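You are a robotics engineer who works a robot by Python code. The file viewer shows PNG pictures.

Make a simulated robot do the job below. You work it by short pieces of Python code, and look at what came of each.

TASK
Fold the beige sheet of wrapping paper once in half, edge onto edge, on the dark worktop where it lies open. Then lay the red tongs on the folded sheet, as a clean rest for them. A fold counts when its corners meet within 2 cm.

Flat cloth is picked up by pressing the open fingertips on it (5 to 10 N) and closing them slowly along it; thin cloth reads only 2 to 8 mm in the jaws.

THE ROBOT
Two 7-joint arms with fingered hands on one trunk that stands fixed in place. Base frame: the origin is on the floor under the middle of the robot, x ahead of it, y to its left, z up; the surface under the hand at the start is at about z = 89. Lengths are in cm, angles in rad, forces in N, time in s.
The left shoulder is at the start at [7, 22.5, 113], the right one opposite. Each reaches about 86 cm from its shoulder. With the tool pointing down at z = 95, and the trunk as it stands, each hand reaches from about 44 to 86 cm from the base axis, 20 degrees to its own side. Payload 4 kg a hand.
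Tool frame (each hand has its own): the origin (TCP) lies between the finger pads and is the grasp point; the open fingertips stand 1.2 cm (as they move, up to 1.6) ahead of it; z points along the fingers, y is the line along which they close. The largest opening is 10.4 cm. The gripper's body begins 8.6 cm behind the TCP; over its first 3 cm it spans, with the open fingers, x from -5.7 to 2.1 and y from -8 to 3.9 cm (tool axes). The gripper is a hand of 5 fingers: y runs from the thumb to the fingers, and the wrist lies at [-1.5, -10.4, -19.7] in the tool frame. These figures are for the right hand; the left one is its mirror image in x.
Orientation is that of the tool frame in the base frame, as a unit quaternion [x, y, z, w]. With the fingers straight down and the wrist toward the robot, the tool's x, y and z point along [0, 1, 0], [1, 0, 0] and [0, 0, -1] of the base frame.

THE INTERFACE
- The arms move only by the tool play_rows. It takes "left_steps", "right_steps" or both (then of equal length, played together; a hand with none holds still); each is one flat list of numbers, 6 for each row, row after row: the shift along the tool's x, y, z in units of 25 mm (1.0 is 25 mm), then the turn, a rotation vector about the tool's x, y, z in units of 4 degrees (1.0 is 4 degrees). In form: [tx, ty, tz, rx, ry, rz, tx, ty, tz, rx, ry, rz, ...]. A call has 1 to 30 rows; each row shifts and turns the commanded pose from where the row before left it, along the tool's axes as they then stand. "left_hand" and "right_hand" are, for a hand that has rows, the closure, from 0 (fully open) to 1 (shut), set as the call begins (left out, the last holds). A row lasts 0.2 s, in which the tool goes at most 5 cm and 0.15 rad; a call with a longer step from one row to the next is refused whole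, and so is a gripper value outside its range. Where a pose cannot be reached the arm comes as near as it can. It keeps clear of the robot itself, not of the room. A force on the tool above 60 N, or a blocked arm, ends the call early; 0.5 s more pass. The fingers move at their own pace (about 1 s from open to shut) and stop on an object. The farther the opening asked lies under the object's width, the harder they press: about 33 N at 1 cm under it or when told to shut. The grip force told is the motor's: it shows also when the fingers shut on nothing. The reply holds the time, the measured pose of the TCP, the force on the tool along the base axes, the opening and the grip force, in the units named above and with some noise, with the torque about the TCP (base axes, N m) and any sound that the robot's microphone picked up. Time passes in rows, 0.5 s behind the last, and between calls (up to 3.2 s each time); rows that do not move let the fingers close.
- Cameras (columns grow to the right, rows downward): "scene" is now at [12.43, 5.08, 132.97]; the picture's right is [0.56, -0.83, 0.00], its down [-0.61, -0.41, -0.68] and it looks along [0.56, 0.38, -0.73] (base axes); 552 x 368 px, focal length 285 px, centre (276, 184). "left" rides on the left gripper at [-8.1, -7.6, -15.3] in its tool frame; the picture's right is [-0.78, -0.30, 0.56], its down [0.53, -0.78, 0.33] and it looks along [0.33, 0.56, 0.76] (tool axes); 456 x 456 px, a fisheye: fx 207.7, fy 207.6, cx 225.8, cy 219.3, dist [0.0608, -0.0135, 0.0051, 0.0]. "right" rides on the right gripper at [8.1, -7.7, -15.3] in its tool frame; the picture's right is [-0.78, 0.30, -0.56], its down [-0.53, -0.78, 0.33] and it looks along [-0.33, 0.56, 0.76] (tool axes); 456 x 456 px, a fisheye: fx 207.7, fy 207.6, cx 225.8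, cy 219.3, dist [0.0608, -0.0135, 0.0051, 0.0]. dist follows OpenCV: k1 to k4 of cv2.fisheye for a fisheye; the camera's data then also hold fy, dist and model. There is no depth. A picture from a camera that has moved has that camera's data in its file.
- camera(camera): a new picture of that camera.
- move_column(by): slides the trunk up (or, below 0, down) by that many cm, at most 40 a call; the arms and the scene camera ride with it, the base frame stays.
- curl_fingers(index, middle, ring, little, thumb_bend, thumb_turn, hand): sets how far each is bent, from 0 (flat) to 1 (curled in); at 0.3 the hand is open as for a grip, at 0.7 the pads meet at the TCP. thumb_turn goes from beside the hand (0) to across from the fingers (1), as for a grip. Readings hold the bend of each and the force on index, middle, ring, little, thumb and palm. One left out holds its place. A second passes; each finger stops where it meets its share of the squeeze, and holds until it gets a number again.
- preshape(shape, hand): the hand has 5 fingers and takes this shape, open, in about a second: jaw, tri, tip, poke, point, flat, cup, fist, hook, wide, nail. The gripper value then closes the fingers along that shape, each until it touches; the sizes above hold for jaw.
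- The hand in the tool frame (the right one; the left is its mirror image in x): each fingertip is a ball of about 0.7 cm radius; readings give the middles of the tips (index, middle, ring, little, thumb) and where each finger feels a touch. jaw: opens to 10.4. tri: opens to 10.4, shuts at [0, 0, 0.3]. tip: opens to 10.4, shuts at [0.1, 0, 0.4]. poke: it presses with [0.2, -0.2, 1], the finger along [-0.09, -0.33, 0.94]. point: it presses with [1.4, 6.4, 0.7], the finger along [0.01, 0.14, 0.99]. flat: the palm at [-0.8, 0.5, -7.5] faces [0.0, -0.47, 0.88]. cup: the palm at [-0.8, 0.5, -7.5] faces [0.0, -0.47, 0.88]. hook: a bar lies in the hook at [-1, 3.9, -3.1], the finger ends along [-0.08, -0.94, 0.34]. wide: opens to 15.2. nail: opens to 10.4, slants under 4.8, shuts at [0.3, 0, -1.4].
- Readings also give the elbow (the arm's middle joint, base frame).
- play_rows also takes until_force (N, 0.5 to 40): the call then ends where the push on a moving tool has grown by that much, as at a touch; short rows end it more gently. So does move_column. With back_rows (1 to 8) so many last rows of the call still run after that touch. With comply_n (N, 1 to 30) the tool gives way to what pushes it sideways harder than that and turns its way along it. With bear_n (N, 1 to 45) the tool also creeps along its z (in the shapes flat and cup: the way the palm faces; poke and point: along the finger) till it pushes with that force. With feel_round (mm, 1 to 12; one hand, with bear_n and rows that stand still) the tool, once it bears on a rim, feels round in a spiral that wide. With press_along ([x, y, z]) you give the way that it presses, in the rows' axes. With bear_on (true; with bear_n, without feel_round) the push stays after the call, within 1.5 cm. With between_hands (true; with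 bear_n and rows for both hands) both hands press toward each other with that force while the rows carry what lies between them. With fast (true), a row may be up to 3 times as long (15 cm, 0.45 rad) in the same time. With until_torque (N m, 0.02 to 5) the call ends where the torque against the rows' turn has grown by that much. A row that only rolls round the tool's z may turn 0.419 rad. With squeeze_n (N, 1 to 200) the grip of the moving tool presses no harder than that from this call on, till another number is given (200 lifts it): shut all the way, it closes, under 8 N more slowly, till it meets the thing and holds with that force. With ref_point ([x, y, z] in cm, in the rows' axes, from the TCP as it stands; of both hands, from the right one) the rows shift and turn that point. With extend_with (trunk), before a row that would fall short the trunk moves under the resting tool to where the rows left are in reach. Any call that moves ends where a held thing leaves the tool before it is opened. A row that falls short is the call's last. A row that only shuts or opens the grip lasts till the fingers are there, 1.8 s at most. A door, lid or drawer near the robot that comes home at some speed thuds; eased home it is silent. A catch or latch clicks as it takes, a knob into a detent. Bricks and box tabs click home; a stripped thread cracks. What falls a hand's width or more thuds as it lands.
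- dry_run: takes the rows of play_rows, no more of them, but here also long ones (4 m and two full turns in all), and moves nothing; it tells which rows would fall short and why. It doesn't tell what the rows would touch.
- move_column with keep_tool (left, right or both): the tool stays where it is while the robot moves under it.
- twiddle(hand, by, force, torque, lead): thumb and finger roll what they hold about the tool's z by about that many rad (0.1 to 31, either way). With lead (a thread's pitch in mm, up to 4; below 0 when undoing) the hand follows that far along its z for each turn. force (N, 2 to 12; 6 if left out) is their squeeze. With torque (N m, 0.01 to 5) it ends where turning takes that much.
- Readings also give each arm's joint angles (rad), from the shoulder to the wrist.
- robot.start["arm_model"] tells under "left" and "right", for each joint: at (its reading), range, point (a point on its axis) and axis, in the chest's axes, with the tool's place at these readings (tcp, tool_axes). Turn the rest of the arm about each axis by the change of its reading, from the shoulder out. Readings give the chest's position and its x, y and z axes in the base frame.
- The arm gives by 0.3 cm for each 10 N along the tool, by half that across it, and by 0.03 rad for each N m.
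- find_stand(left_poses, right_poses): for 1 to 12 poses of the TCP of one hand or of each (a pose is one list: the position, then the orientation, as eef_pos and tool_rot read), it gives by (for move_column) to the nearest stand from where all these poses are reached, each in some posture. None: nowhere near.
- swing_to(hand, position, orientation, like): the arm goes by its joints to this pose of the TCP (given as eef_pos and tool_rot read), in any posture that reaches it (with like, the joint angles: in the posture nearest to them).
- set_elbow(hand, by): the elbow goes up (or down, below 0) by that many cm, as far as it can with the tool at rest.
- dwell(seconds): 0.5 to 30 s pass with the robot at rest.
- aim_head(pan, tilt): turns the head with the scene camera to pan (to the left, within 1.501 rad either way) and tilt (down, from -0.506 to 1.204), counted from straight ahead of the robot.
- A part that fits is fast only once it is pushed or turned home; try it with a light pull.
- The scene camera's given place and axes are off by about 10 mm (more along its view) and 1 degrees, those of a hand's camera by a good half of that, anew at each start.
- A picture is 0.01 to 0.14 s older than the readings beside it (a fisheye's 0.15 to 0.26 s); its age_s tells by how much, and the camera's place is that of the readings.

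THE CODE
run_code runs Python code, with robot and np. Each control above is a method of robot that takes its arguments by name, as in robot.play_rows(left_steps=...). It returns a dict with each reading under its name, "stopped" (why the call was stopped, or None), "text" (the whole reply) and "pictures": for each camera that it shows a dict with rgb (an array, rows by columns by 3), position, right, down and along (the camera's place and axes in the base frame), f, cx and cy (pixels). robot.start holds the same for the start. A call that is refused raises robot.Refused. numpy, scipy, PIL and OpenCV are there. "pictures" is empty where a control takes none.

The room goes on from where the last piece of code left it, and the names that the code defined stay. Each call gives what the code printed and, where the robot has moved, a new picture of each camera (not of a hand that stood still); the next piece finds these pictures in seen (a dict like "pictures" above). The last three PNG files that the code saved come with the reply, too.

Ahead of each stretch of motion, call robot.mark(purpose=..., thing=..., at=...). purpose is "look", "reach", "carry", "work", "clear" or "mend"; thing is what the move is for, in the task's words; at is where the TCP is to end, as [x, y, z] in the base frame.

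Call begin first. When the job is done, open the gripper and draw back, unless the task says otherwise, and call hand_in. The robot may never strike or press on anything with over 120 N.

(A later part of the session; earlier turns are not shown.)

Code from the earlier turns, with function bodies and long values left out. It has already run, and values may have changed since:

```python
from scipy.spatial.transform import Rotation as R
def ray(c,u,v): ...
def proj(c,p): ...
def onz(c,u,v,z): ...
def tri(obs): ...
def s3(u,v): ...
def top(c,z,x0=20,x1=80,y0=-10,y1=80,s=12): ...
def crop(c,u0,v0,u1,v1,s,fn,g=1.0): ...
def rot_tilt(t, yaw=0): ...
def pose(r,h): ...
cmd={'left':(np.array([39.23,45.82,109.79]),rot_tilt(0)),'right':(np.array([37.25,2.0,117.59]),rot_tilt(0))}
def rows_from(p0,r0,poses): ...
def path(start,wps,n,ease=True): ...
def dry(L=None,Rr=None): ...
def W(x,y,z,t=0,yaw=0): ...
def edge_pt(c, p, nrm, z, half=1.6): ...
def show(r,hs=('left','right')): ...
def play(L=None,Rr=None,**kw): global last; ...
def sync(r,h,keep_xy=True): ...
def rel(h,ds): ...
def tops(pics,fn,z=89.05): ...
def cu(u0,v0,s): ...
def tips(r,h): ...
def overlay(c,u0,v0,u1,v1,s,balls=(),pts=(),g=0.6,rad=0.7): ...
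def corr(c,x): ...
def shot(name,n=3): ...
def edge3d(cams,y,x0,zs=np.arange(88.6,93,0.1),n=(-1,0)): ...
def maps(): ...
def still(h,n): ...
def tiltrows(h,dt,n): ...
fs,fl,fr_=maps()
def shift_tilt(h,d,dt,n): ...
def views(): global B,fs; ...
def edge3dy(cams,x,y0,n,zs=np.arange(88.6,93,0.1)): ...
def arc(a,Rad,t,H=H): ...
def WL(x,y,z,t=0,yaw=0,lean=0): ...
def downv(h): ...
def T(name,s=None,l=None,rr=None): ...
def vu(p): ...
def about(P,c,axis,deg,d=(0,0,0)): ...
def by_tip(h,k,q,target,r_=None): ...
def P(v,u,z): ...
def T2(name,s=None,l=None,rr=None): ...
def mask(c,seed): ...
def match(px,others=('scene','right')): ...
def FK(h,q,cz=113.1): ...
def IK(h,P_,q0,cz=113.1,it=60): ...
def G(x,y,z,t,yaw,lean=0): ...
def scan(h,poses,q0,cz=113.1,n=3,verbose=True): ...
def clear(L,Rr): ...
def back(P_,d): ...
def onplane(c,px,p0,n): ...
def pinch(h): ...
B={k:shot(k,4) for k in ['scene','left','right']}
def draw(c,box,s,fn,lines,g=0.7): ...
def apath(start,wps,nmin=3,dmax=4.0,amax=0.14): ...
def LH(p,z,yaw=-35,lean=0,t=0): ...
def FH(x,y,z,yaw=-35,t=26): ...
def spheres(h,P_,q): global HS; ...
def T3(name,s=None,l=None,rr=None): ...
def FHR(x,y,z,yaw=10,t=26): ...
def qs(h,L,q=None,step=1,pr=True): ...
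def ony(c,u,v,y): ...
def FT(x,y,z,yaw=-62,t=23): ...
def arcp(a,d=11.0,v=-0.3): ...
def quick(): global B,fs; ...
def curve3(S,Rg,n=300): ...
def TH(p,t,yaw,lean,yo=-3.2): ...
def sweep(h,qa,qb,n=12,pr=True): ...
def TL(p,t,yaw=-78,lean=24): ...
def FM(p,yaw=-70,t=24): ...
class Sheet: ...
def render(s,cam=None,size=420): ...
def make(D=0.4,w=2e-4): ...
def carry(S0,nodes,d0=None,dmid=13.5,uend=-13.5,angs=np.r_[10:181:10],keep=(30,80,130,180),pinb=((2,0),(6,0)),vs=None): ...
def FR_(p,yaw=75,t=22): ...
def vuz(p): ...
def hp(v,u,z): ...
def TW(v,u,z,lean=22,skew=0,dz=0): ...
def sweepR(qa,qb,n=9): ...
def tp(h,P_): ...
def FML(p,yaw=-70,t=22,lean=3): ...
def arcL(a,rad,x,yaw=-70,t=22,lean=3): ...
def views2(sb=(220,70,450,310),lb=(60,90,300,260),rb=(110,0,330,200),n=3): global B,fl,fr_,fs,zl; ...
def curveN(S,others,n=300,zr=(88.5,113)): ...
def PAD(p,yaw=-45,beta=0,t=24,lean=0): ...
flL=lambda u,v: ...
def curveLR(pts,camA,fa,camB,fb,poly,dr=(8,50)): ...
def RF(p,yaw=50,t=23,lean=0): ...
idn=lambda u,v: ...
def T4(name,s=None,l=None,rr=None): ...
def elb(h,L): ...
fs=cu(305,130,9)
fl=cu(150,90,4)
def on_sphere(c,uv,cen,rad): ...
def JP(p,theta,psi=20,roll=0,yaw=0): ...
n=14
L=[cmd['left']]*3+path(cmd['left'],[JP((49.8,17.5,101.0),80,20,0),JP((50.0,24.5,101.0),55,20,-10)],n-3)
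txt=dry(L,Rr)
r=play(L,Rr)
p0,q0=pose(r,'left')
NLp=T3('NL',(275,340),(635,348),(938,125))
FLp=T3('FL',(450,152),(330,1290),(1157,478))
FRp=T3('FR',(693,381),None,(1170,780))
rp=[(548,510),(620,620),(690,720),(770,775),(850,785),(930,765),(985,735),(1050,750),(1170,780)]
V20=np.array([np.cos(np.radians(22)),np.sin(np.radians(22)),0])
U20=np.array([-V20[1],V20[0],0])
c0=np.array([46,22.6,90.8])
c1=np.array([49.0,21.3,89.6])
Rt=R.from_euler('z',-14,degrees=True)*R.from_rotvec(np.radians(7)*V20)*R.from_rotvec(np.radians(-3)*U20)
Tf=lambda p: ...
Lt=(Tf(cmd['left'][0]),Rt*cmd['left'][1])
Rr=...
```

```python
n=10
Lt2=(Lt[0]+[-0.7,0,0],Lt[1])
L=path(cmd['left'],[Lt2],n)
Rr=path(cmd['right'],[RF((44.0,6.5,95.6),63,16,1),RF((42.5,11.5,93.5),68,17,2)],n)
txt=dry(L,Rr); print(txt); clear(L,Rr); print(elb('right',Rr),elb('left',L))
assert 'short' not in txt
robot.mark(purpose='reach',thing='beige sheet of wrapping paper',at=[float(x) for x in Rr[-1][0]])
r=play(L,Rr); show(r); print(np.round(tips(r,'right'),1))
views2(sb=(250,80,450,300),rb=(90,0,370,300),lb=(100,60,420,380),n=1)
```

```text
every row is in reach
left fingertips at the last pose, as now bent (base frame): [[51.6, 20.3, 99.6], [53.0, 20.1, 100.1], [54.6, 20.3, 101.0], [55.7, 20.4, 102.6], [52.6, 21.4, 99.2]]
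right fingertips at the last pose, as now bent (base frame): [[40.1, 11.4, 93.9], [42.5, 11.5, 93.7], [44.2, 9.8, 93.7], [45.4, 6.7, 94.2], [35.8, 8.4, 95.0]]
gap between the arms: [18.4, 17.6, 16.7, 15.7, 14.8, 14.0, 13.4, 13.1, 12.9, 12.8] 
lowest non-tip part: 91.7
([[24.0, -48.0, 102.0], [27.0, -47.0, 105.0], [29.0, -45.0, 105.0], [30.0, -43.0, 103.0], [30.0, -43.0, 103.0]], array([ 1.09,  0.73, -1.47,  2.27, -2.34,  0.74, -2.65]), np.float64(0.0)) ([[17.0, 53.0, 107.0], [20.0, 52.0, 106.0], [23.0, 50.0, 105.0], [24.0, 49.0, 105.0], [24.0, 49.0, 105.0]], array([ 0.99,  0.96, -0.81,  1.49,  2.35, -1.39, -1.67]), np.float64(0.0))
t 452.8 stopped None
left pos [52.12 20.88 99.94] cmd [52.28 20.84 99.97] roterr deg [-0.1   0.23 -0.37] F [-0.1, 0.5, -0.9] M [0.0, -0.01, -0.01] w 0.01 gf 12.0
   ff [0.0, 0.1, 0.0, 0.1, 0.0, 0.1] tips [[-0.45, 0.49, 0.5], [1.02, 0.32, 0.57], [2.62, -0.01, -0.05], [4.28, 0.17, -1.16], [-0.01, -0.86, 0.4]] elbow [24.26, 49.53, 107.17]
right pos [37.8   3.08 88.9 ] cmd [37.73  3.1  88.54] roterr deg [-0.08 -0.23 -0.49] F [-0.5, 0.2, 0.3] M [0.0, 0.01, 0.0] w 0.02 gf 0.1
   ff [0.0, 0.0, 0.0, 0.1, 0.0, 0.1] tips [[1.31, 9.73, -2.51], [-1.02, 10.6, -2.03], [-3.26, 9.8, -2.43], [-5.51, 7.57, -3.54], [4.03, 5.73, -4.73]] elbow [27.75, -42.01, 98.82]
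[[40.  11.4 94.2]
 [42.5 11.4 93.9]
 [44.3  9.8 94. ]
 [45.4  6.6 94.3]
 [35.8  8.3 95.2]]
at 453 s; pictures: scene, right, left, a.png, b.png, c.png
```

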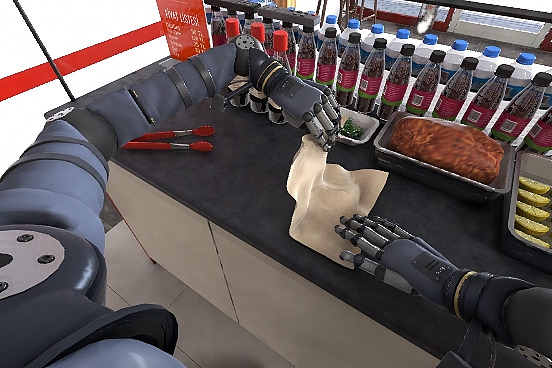

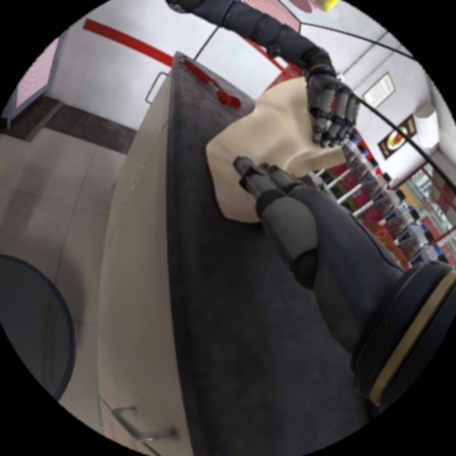

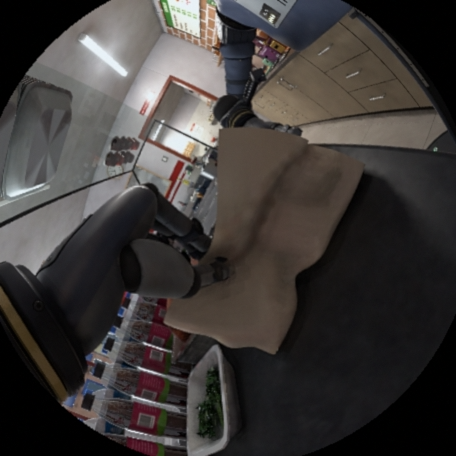

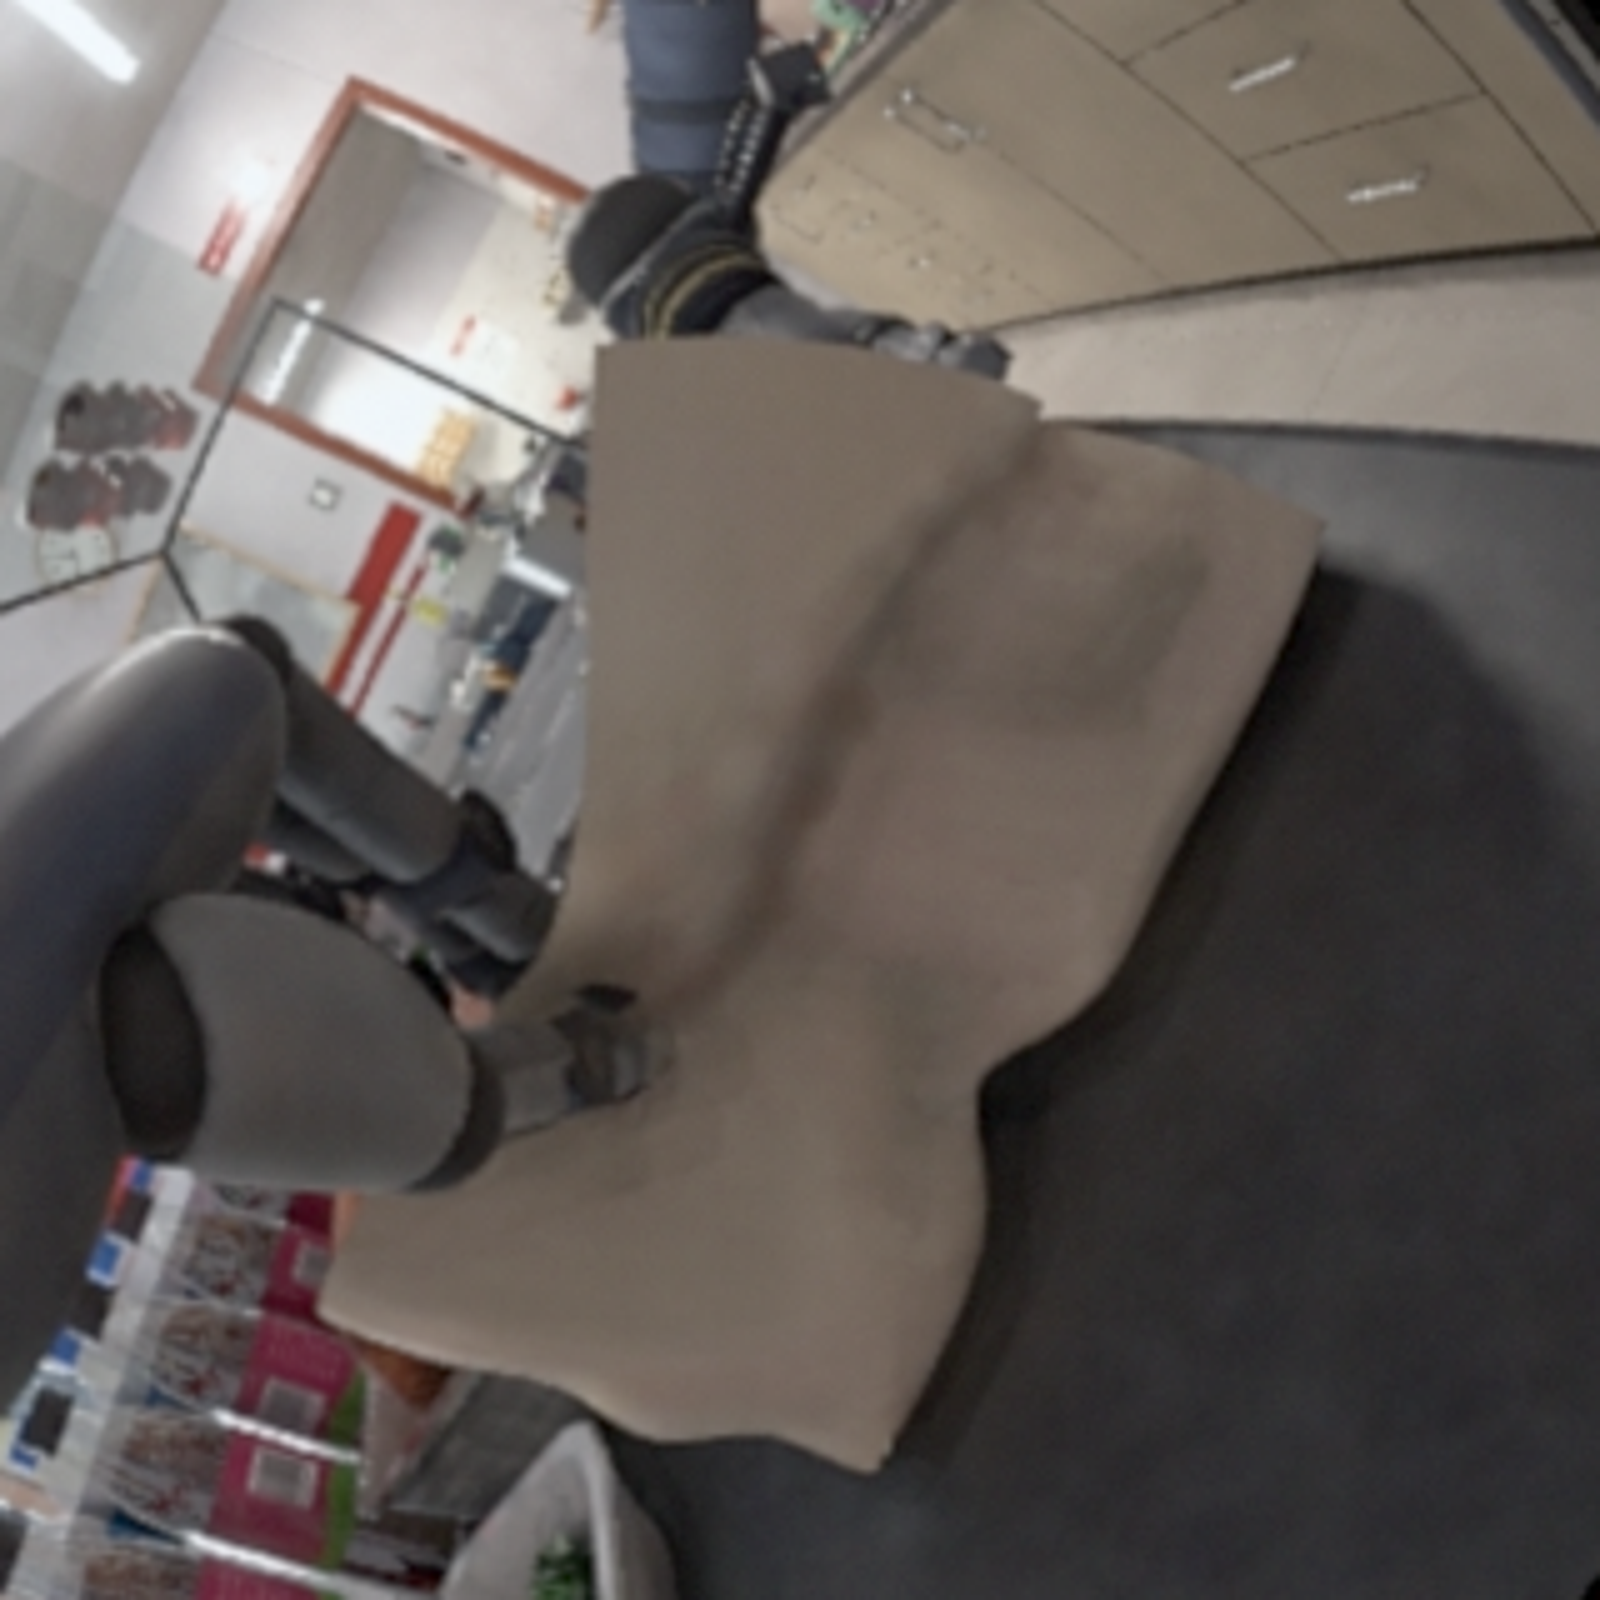

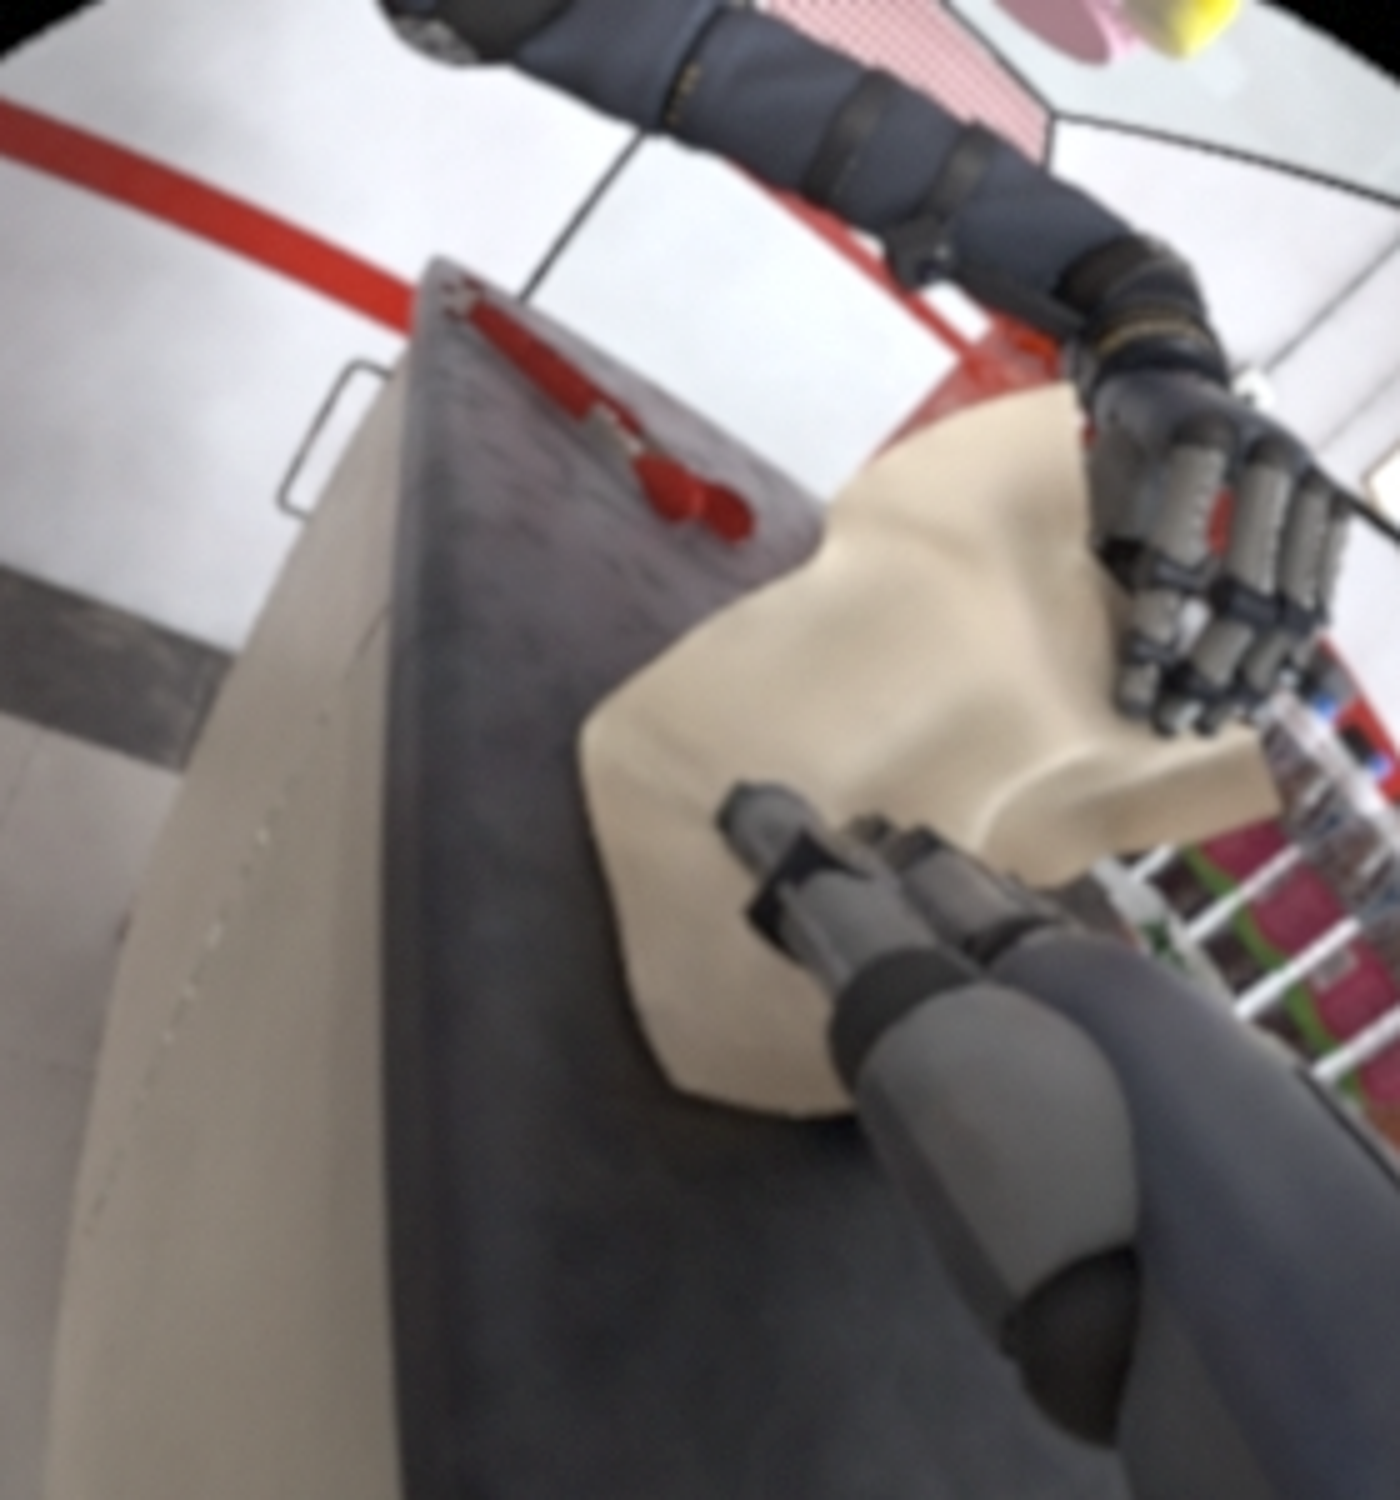

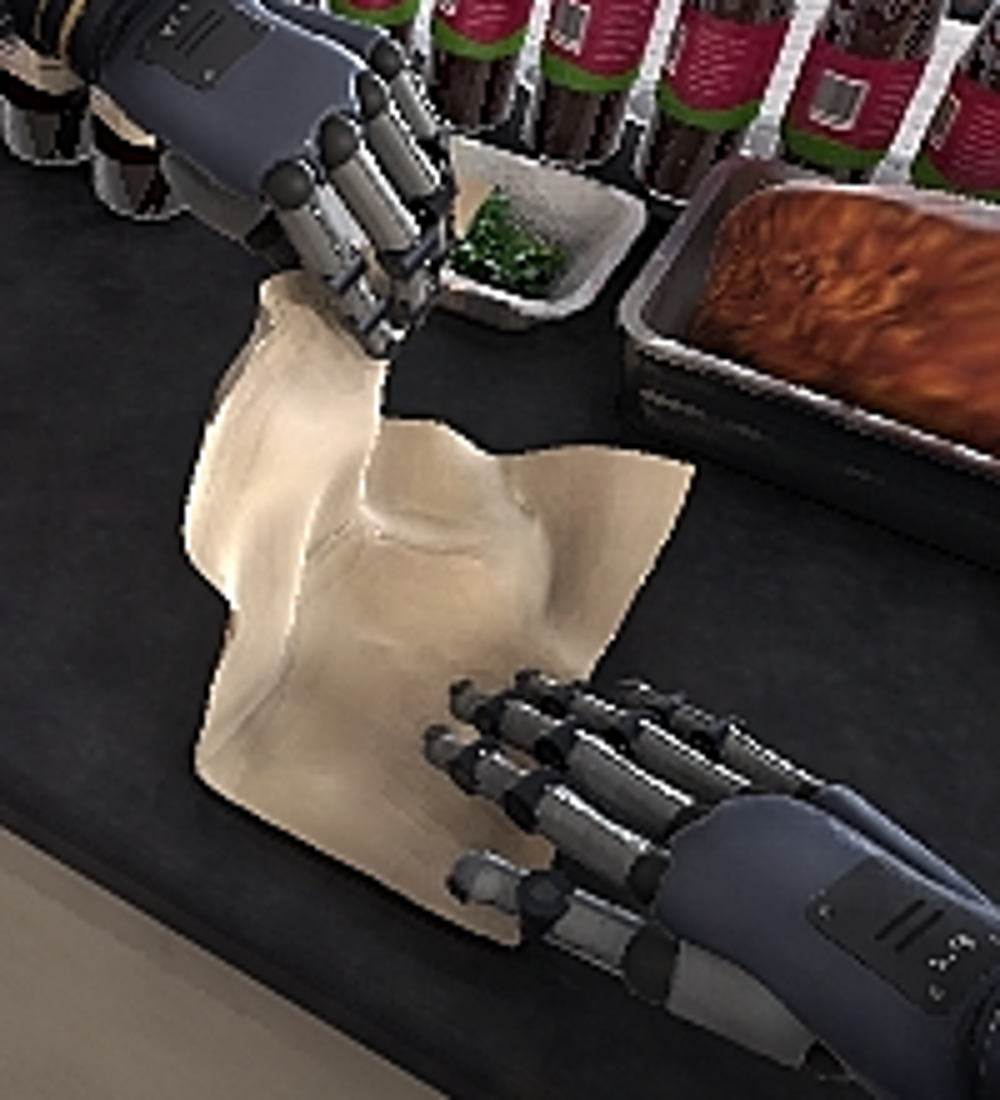

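```python
NRp=T3('NR',(517,946),None,(675,1090))
nb=T3('near bend',(197,770),(1325,525),(582,740))
NLp=T3('NL',(272,325),(598,348),(1075,385))
FLp=T3('FL',(490,183),(320,1310),(1285,812))
print('FR',[np.round(onz(B['scene'],*fs(695,467),z),1) for z in (91,92,93)])
for s in [(350,855),(550,865),(597,670),(640,570)]: print(s,np.round(onz(B['scene'],*fs(*s),89.5),1))
print('fb',np.round(onz(B['left'],*fl(875,1470),89.4),1))
```

```text
NR [36.8  6.5 90.6] err 0.5
near bend [37.  18.8 90.1] err 1.7
NL [ 42.8  21.  105.2] err 7.8
FL [ 61.9  20.4 101.2] err 2.7
FR [array([61.4,  8.9, 91. ]), array([60.3,  8.8, 92. ]), array([59.1,  8.7, 93. ])]
(350, 855) [37.3 12.8 89.5]
(550, 865) [40.8  6.8 89.5]
(597, 670) [49.9  8.5 89.5]
(640, 570) [55.9  8.9 89.5]
fb [59.1 23.4 89.4]
at 453 s; pictures: none, as the robot has not moved
```

```python
cmd['right']=(pose(r,'right')[0],cmd['right'][1])
Rr=path(cmd['right'],[RF((42.3,11.8,90.5),68,18,2)],5)
txt=dry(None,Rr); assert 'short' not in txt
robot.mark(purpose='work',thing='beige sheet of wrapping paper',at=[float(x) for x in Rr[-1][0]])
r=play(None,Rr)
r=play(None,[cmd['right']]*7,bear_n=18,bear_on=True,press_along=[float(x) for x in cmd['right'][1].inv().apply([0,0,-1])]); show(r)
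cmd['right']=(pose(r,'right')[0],cmd['right'][1]); print(np.round(tips(r,'right'),1))
JAWC=np.array([[-0.45,0.5,0.5,0.8],[1.0,0.4,0.55,0.8],[2.6,0,0,0.8],[4.3,0.2,-1.2,0.8],[0,-0.9,0.4,0.9],
 [-0.6,1.9,-1.2,1.0],[1.1,1.9,-1.2,1.0],[2.7,1.6,-1.6,1.0],[4.3,1.4,-2.6,1.0],
 [-0.7,3.2,-3.6,1.1],[1.1,3.4,-3.6,1.1],[2.8,3.0,-4.0,1.1],[4.4,2.4,-4.8,1.1],
 [-0.7,2.5,-8,1.5],[1.1,2.5,-8,1.5],[2.9,2.3,-8.3,1.5],[4.5,2,-9,1.5],[0,-2.3,-2,1.1],[0,-4,-5.5,1.4]])
FLATR=np.array([[1.2,9.6,-2.5,.8],[-1.1,10.6,-2,.8],[-3.2,9.8,-2.4,.8],[-5.5,7.5,-3.6,.8],[4,5.7,-4.7,.9],
 [1.0,7.8,-3.8,1.0],[-1.1,8.6,-3.5,1.0],[-3.1,7.9,-3.9,1.0],[-5.2,6.1,-4.9,1.0],
 [0.9,5.8,-5.4,1.1],[-1.1,6.3,-5.2,1.1],[-3.0,5.8,-5.6,1.1],[-4.9,4.5,-6.4,1.1],
 [0.7,2.5,-8,1.5],[-1.1,2.5,-8,1.5],[-2.9,2.3,-8.3,1.5],[-4.5,2,-9,1.5],[0,-1,-10.5,2.6],[-3.5,-1,-10.5,2.6],[0,-4.5,-12.5,2.6],[-3.5,-4.5,-12.5,2.6],[-1.5,-7,-15.5,4]])
def gap(PL_,PR_,SL=JAWC,SR=FLATR):
    a=PL_[0]+PL_[1].apply(SL[:,:3]); b=PR_[0]+PR_[1].apply(SR[:,:3])
    D_=np.linalg.norm(a[:,None]-b[None],axis=-1)-SL[:,3][:,None]-SR[:,3][None]
    return round(float(D_.min()),1),np.unravel_index(D_.argmin(),D_.shape),round(float((a[:,2]-SL[:,3]).min()),1)
for z in (95,93,91.5):
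  for th,ps,ro in [(135,27,-15),(145,27,-15)]:
    P_=JP((49.0,11.2,z),th,ps,ro,4); print(z,th,gap(P_,pose(r,'right')),np.round(P_[0]+P_[1].apply(JAWC[[0,3,4,9,13],:3]),1).tolist())
wp=[JP((51.3,18.0,99.9),85,25,-12,0),JP((50.0,14.2,98.3),115,27,-15,3),JP((49.2,11.8,95.5),135,27,-15,4)]
L=apath(cmd['left'],wp,14,1.6,0.1); print(len(L),dry(L)); print(elb('left',L))
```

```text
t 456.5 stopped None
left pos [ 52.05  20.83 100.04] cmd [52.28 20.84 99.97] roterr deg [-0.    0.15 -0.2 ] F [-0.8, 1.1, 0.0] M [0.04, 0.0, 0.0] w 0.01 gf 12.3
   ff [0.0, 0.0, 0.0, 0.0, 0.0, 0.0] tips [[-0.45, 0.49, 0.5], [1.02, 0.32, 0.57], [2.62, -0.01, -0.05], [4.28, 0.17, -1.16], [-0.01, -0.86, 0.4]] elbow [24.22, 49.31, 106.45]
right pos [37.57  3.56 83.8 ] cmd [37.56  3.48 85.38] roterr deg [ 2.29 -1.72 -0.24] F [1.6, 0.7, 15.8] M [1.1, -0.6, -0.06] w 0.02 gf 0.1
   ff [0.1, 0.3, 0.0, 0.1, 0.0, 0.0] tips [[1.08, 9.81, -2.68], [-1.16, 10.8, -2.24], [-3.33, 9.82, -2.58], [-5.51, 7.57, -3.54], [4.03, 5.73, -4.73]] elbow [25.47, -42.44, 95.68]
[[39.8 11.5 89.8]
 [42.3 11.7 89.7]
 [43.9  9.9 89.6]
 [45.   6.8 89.7]
 [35.4  8.4 90.3]]
95 135 (3.6, (np.int64(9), np.int64(8)), 93.4) [[48.7, 11.3, 94.2], [52.3, 8.6, 96.4], [49.3, 12.1, 95.3], [46.3, 7.2, 95.3], [44.7, 5.1, 98.9]]
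95 145 (3.0, (np.int64(9), np.int64(8)), 93.2) [[48.7, 11.5, 94.3], [52.3, 8.4, 95.9], [49.4, 12.0, 95.5], [46.3, 7.2, 94.6], [44.7, 4.6, 97.8]]
93 135 (1.9, (np.int64(9), np.int64(3)), 91.4) [[48.7, 11.3, 92.2], [52.3, 8.6, 94.4], [49.3, 12.1, 93.3], [46.3, 7.2, 93.3], [44.7, 5.1, 96.9]]
93 145 (1.3, (np.int64(9), np.int64(3)), 91.2) [[48.7, 11.5, 92.3], [52.3, 8.4, 93.9], [49.4, 12.0, 93.5], [46.3, 7.2, 92.6], [44.7, 4.6, 95.8]]
91.5 135 (0.6, (np.int64(9), np.int64(3)), 89.9) [[48.7, 11.3, 90.7], [52.3, 8.6, 92.9], [49.3, 12.1, 91.8], [46.3, 7.2, 91.8], [44.7, 5.1, 95.4]]
91.5 145 (0.1, (np.int64(9), np.int64(3)), 89.7) [[48.7, 11.5, 90.8], [52.3, 8.4, 92.4], [49.4, 12.0, 92.0], [46.3, 7.2, 91.1], [44.7, 4.6, 94.3]]
18 every row is in reach
left fingertips at the last pose, as now bent (base frame): [[48.6, 12.0, 94.8], [50.0, 11.5, 95.1], [51.4, 10.7, 95.9], [52.3, 9.2, 96.9], [49.4, 12.7, 95.9]]
([[24.0, 50.0, 107.0], [23.0, 51.0, 108.0], [24.0, 50.0, 110.0], [29.0, 47.0, 112.0], [33.0, 43.0, 113.0], [36.0, 39.0, 114.0], [37.0, 37.0, 114.0]], array([ 1.57,  0.51, -1.48,  1.88,  1.4 , -1.65, -0.65]), np.float64(0.0))
at 457 s; pictures: scene, right
```

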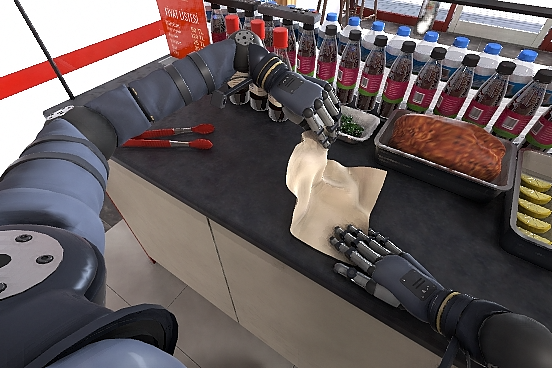

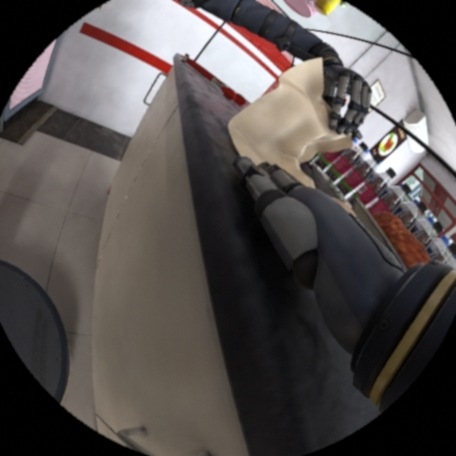

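```python
robot.mark(purpose='work',thing='beige sheet of wrapping paper',at=[float(x) for x in L[-1][0]])
r=play(L); show(r)
views2(sb=(250,100,450,300),rb=(130,0,420,300),lb=(100,60,420,400),n=1)
```

```text
t 461.4 stopped None
left pos [48.73 11.65 95.8 ] cmd [49.2 11.8 95.5] roterr deg [ 0.29  0.19 -0.23] F [1.2, -1.4, 1.9] M [0.0, 0.0, -0.05] w 0.01 gf 11.8
   ff [0.0, 0.0, 0.1, 0.1, 0.0, 0.1] tips [[-0.45, 0.49, 0.5], [0.96, 0.36, 0.58], [2.82, 0.13, 0.04], [4.28, 0.17, -1.16], [0.05, -0.84, 0.42]] elbow [36.71, 37.1, 114.33]
right pos [37.52  3.64 83.95] cmd [37.57  3.56 83.8 ] roterr deg [ 2.99 -2.36 -0.1 ] F [0.8, -0.4, 18.9] M [1.44, -0.81, 0.01] w 9.57 gf 0.0
   ff [0.1, 0.5, 0.0, 0.0, 0.0, 0.0] tips [[1.22, 9.6, -2.35], [-1.03, 10.71, -2.03], [-3.31, 9.77, -2.38], [-5.51, 7.57, -3.54], [4.03, 5.73, -4.73]] elbow [25.58, -42.63, 95.48]
at 462 s; pictures: scene, right, left, a.png, b.png, c.png
```

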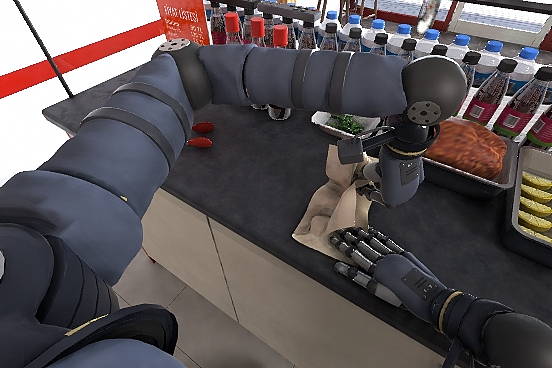

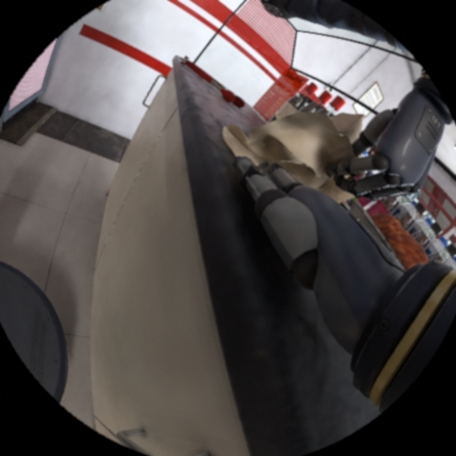

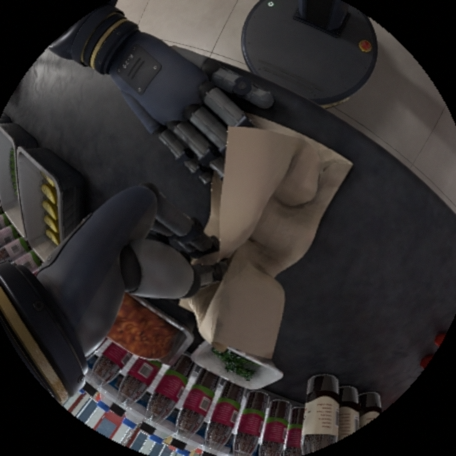

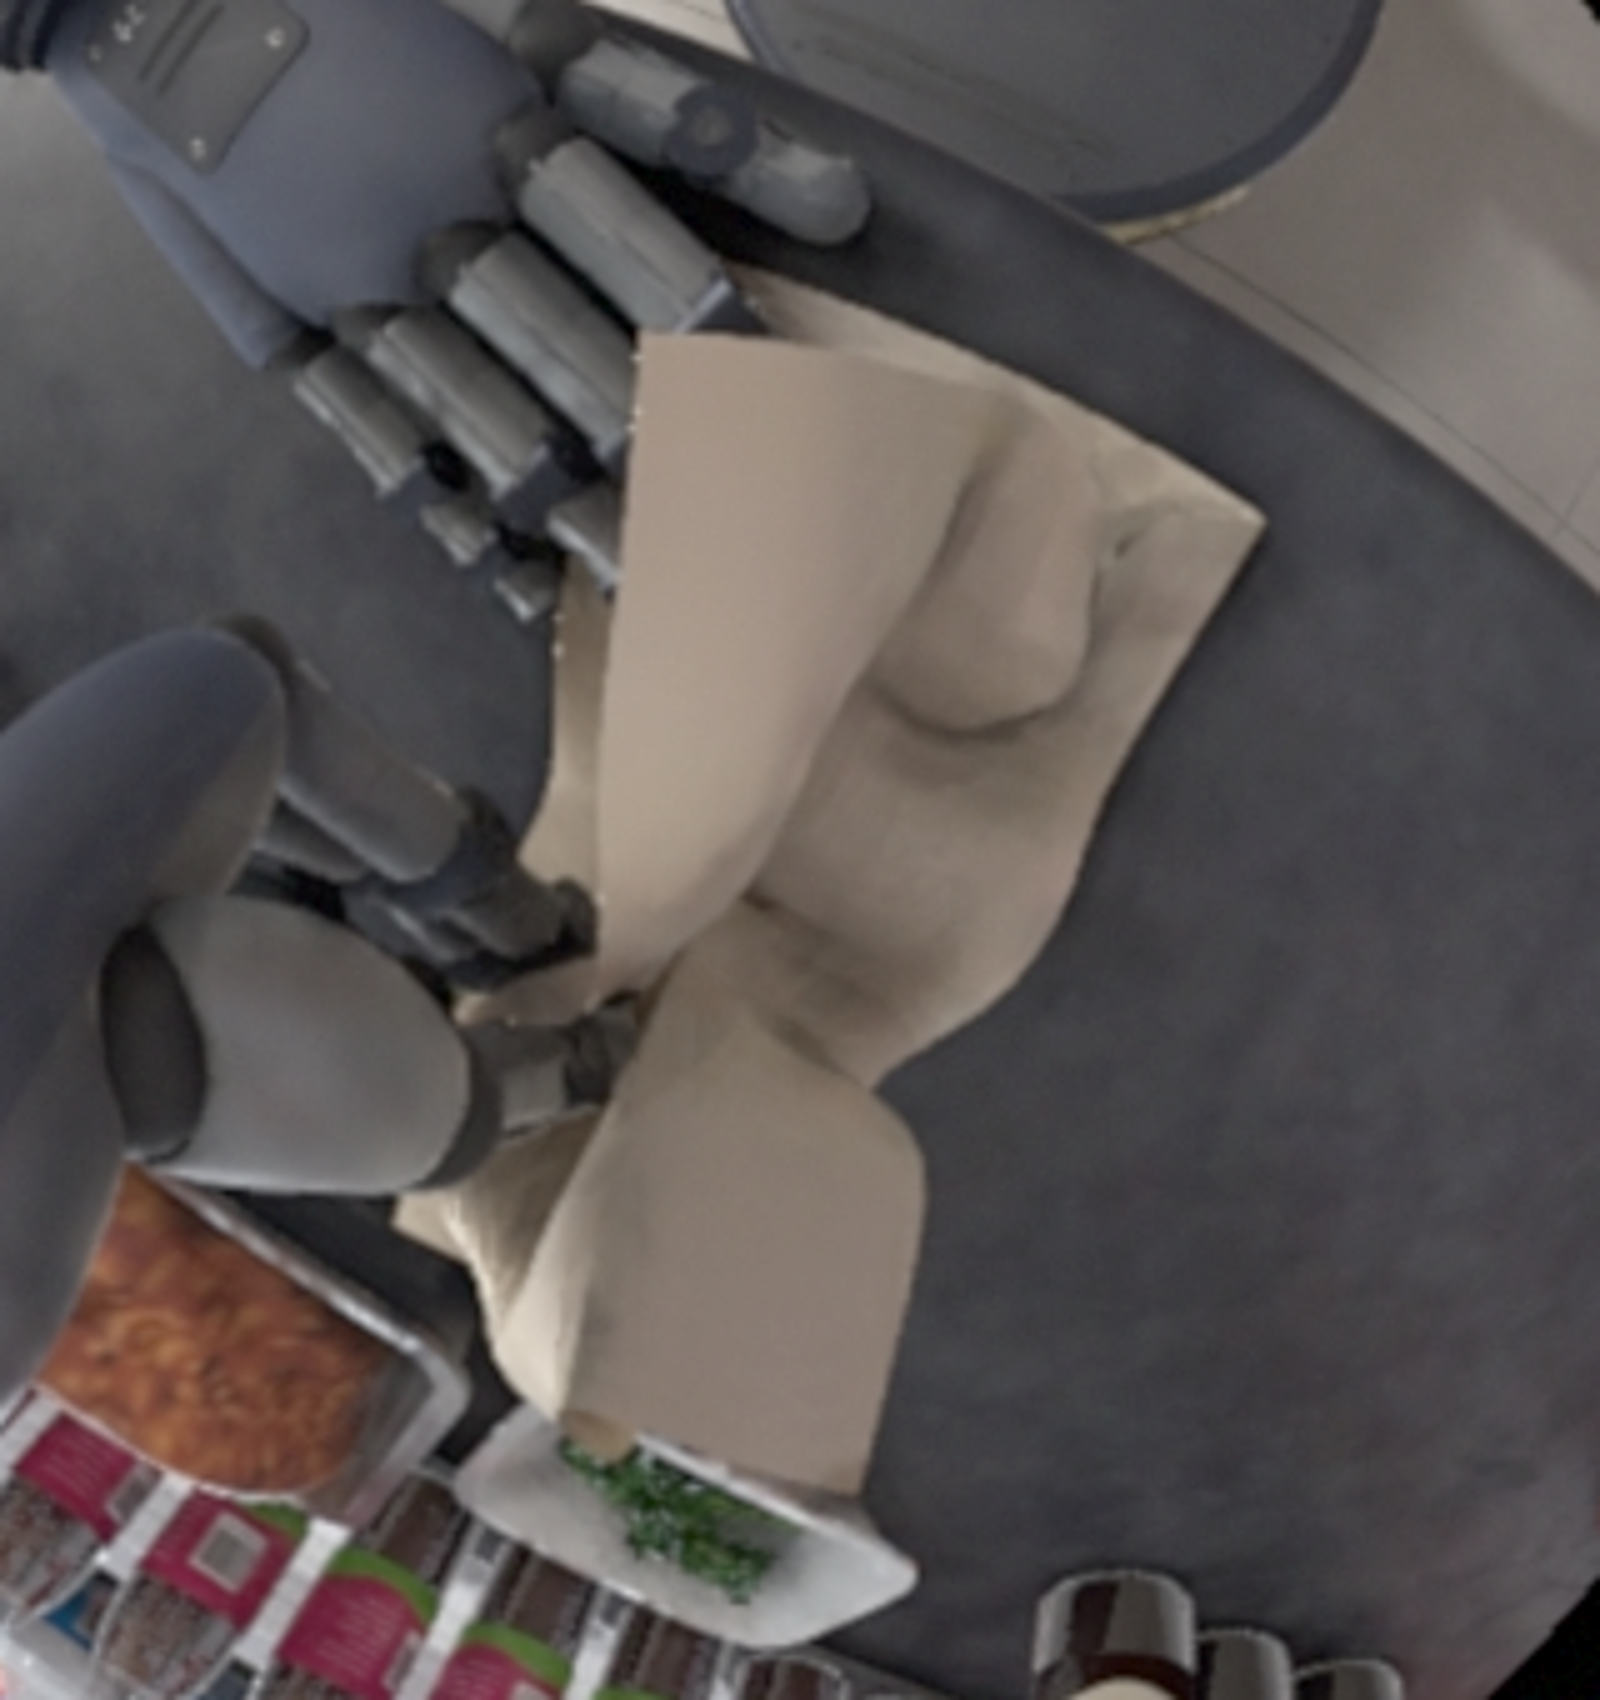

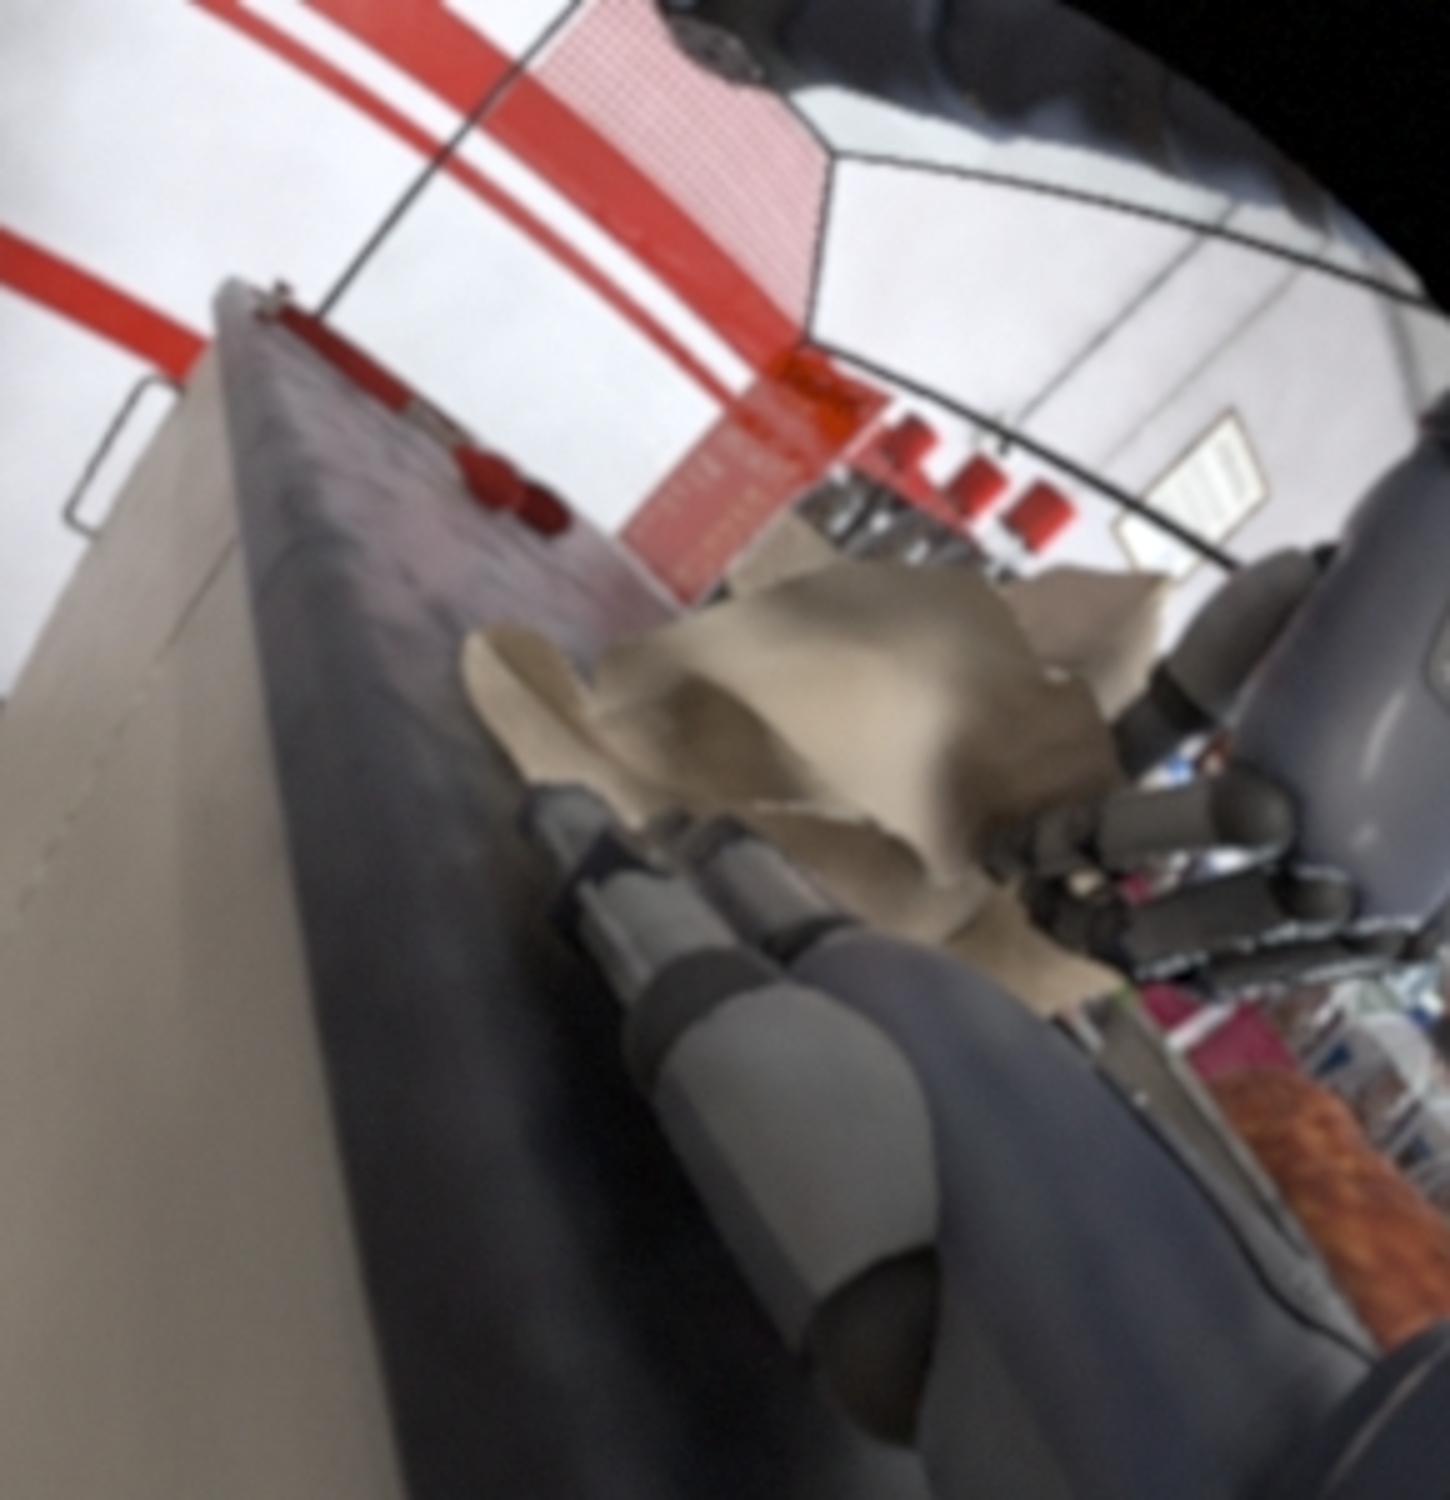

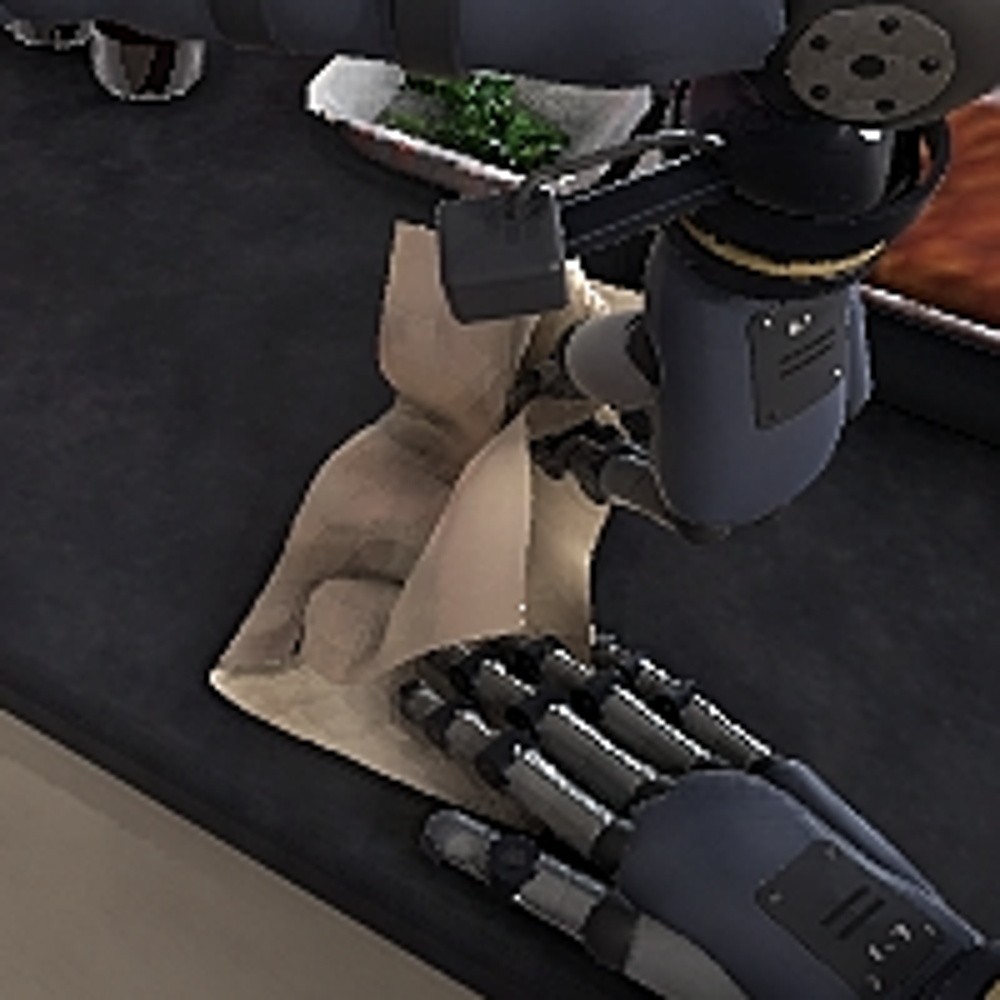

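```python
T3('NL',(527,632),(640,335),None)
T3('near bend',(212,682),(1265,520),(468,650))
T3('FR',None,(392,1222),(1125,985))
T3('lobe top-left',(397,222),(860,1492),None)
T3('lobe tip',None,(620,1460),(1172,578))
T3('lobe tip2',None,(562,1425),(1172,578))
T3('lobe tip3',None,(860,1492),(1172,578))
T3('lobe tl',(397,222),None,(1050,567))
T3('lobe tl2',(397,222),None,(1172,578))
print(B['left']['position'])
crop(B['left'],150,220,320,390,7,'e.png',0.7); crop(B['right'],270,90,400,220,8,'f.png',0.7); crop(B['scene'],315,135,395,215,12,'g.png',0.8)
```

```text
NL [38.3  8.7 97.9] err 1.6
near bend [36.4 18.2 89.6] err 1.8
FR [57.5 10.9 95.5] err 3.9
lobe top-left [ 48.9  18.7 101.9] err 0.2
lobe tip [ 48.4  15.  103.5] err 4.8
lobe tip2 [ 48.1  14.3 103.5] err 0.1
lobe tip3 [ 48.1  16.5 103.4] err 28.2
lobe tl [ 48.9  18.7 101.9] err 0.4
lobe tl2 [ 48.6  16.9 103.5] err 10.9
[ 36.85  12.3  109.76]
at 462 s; pictures: e.png, f.png, g.png
```

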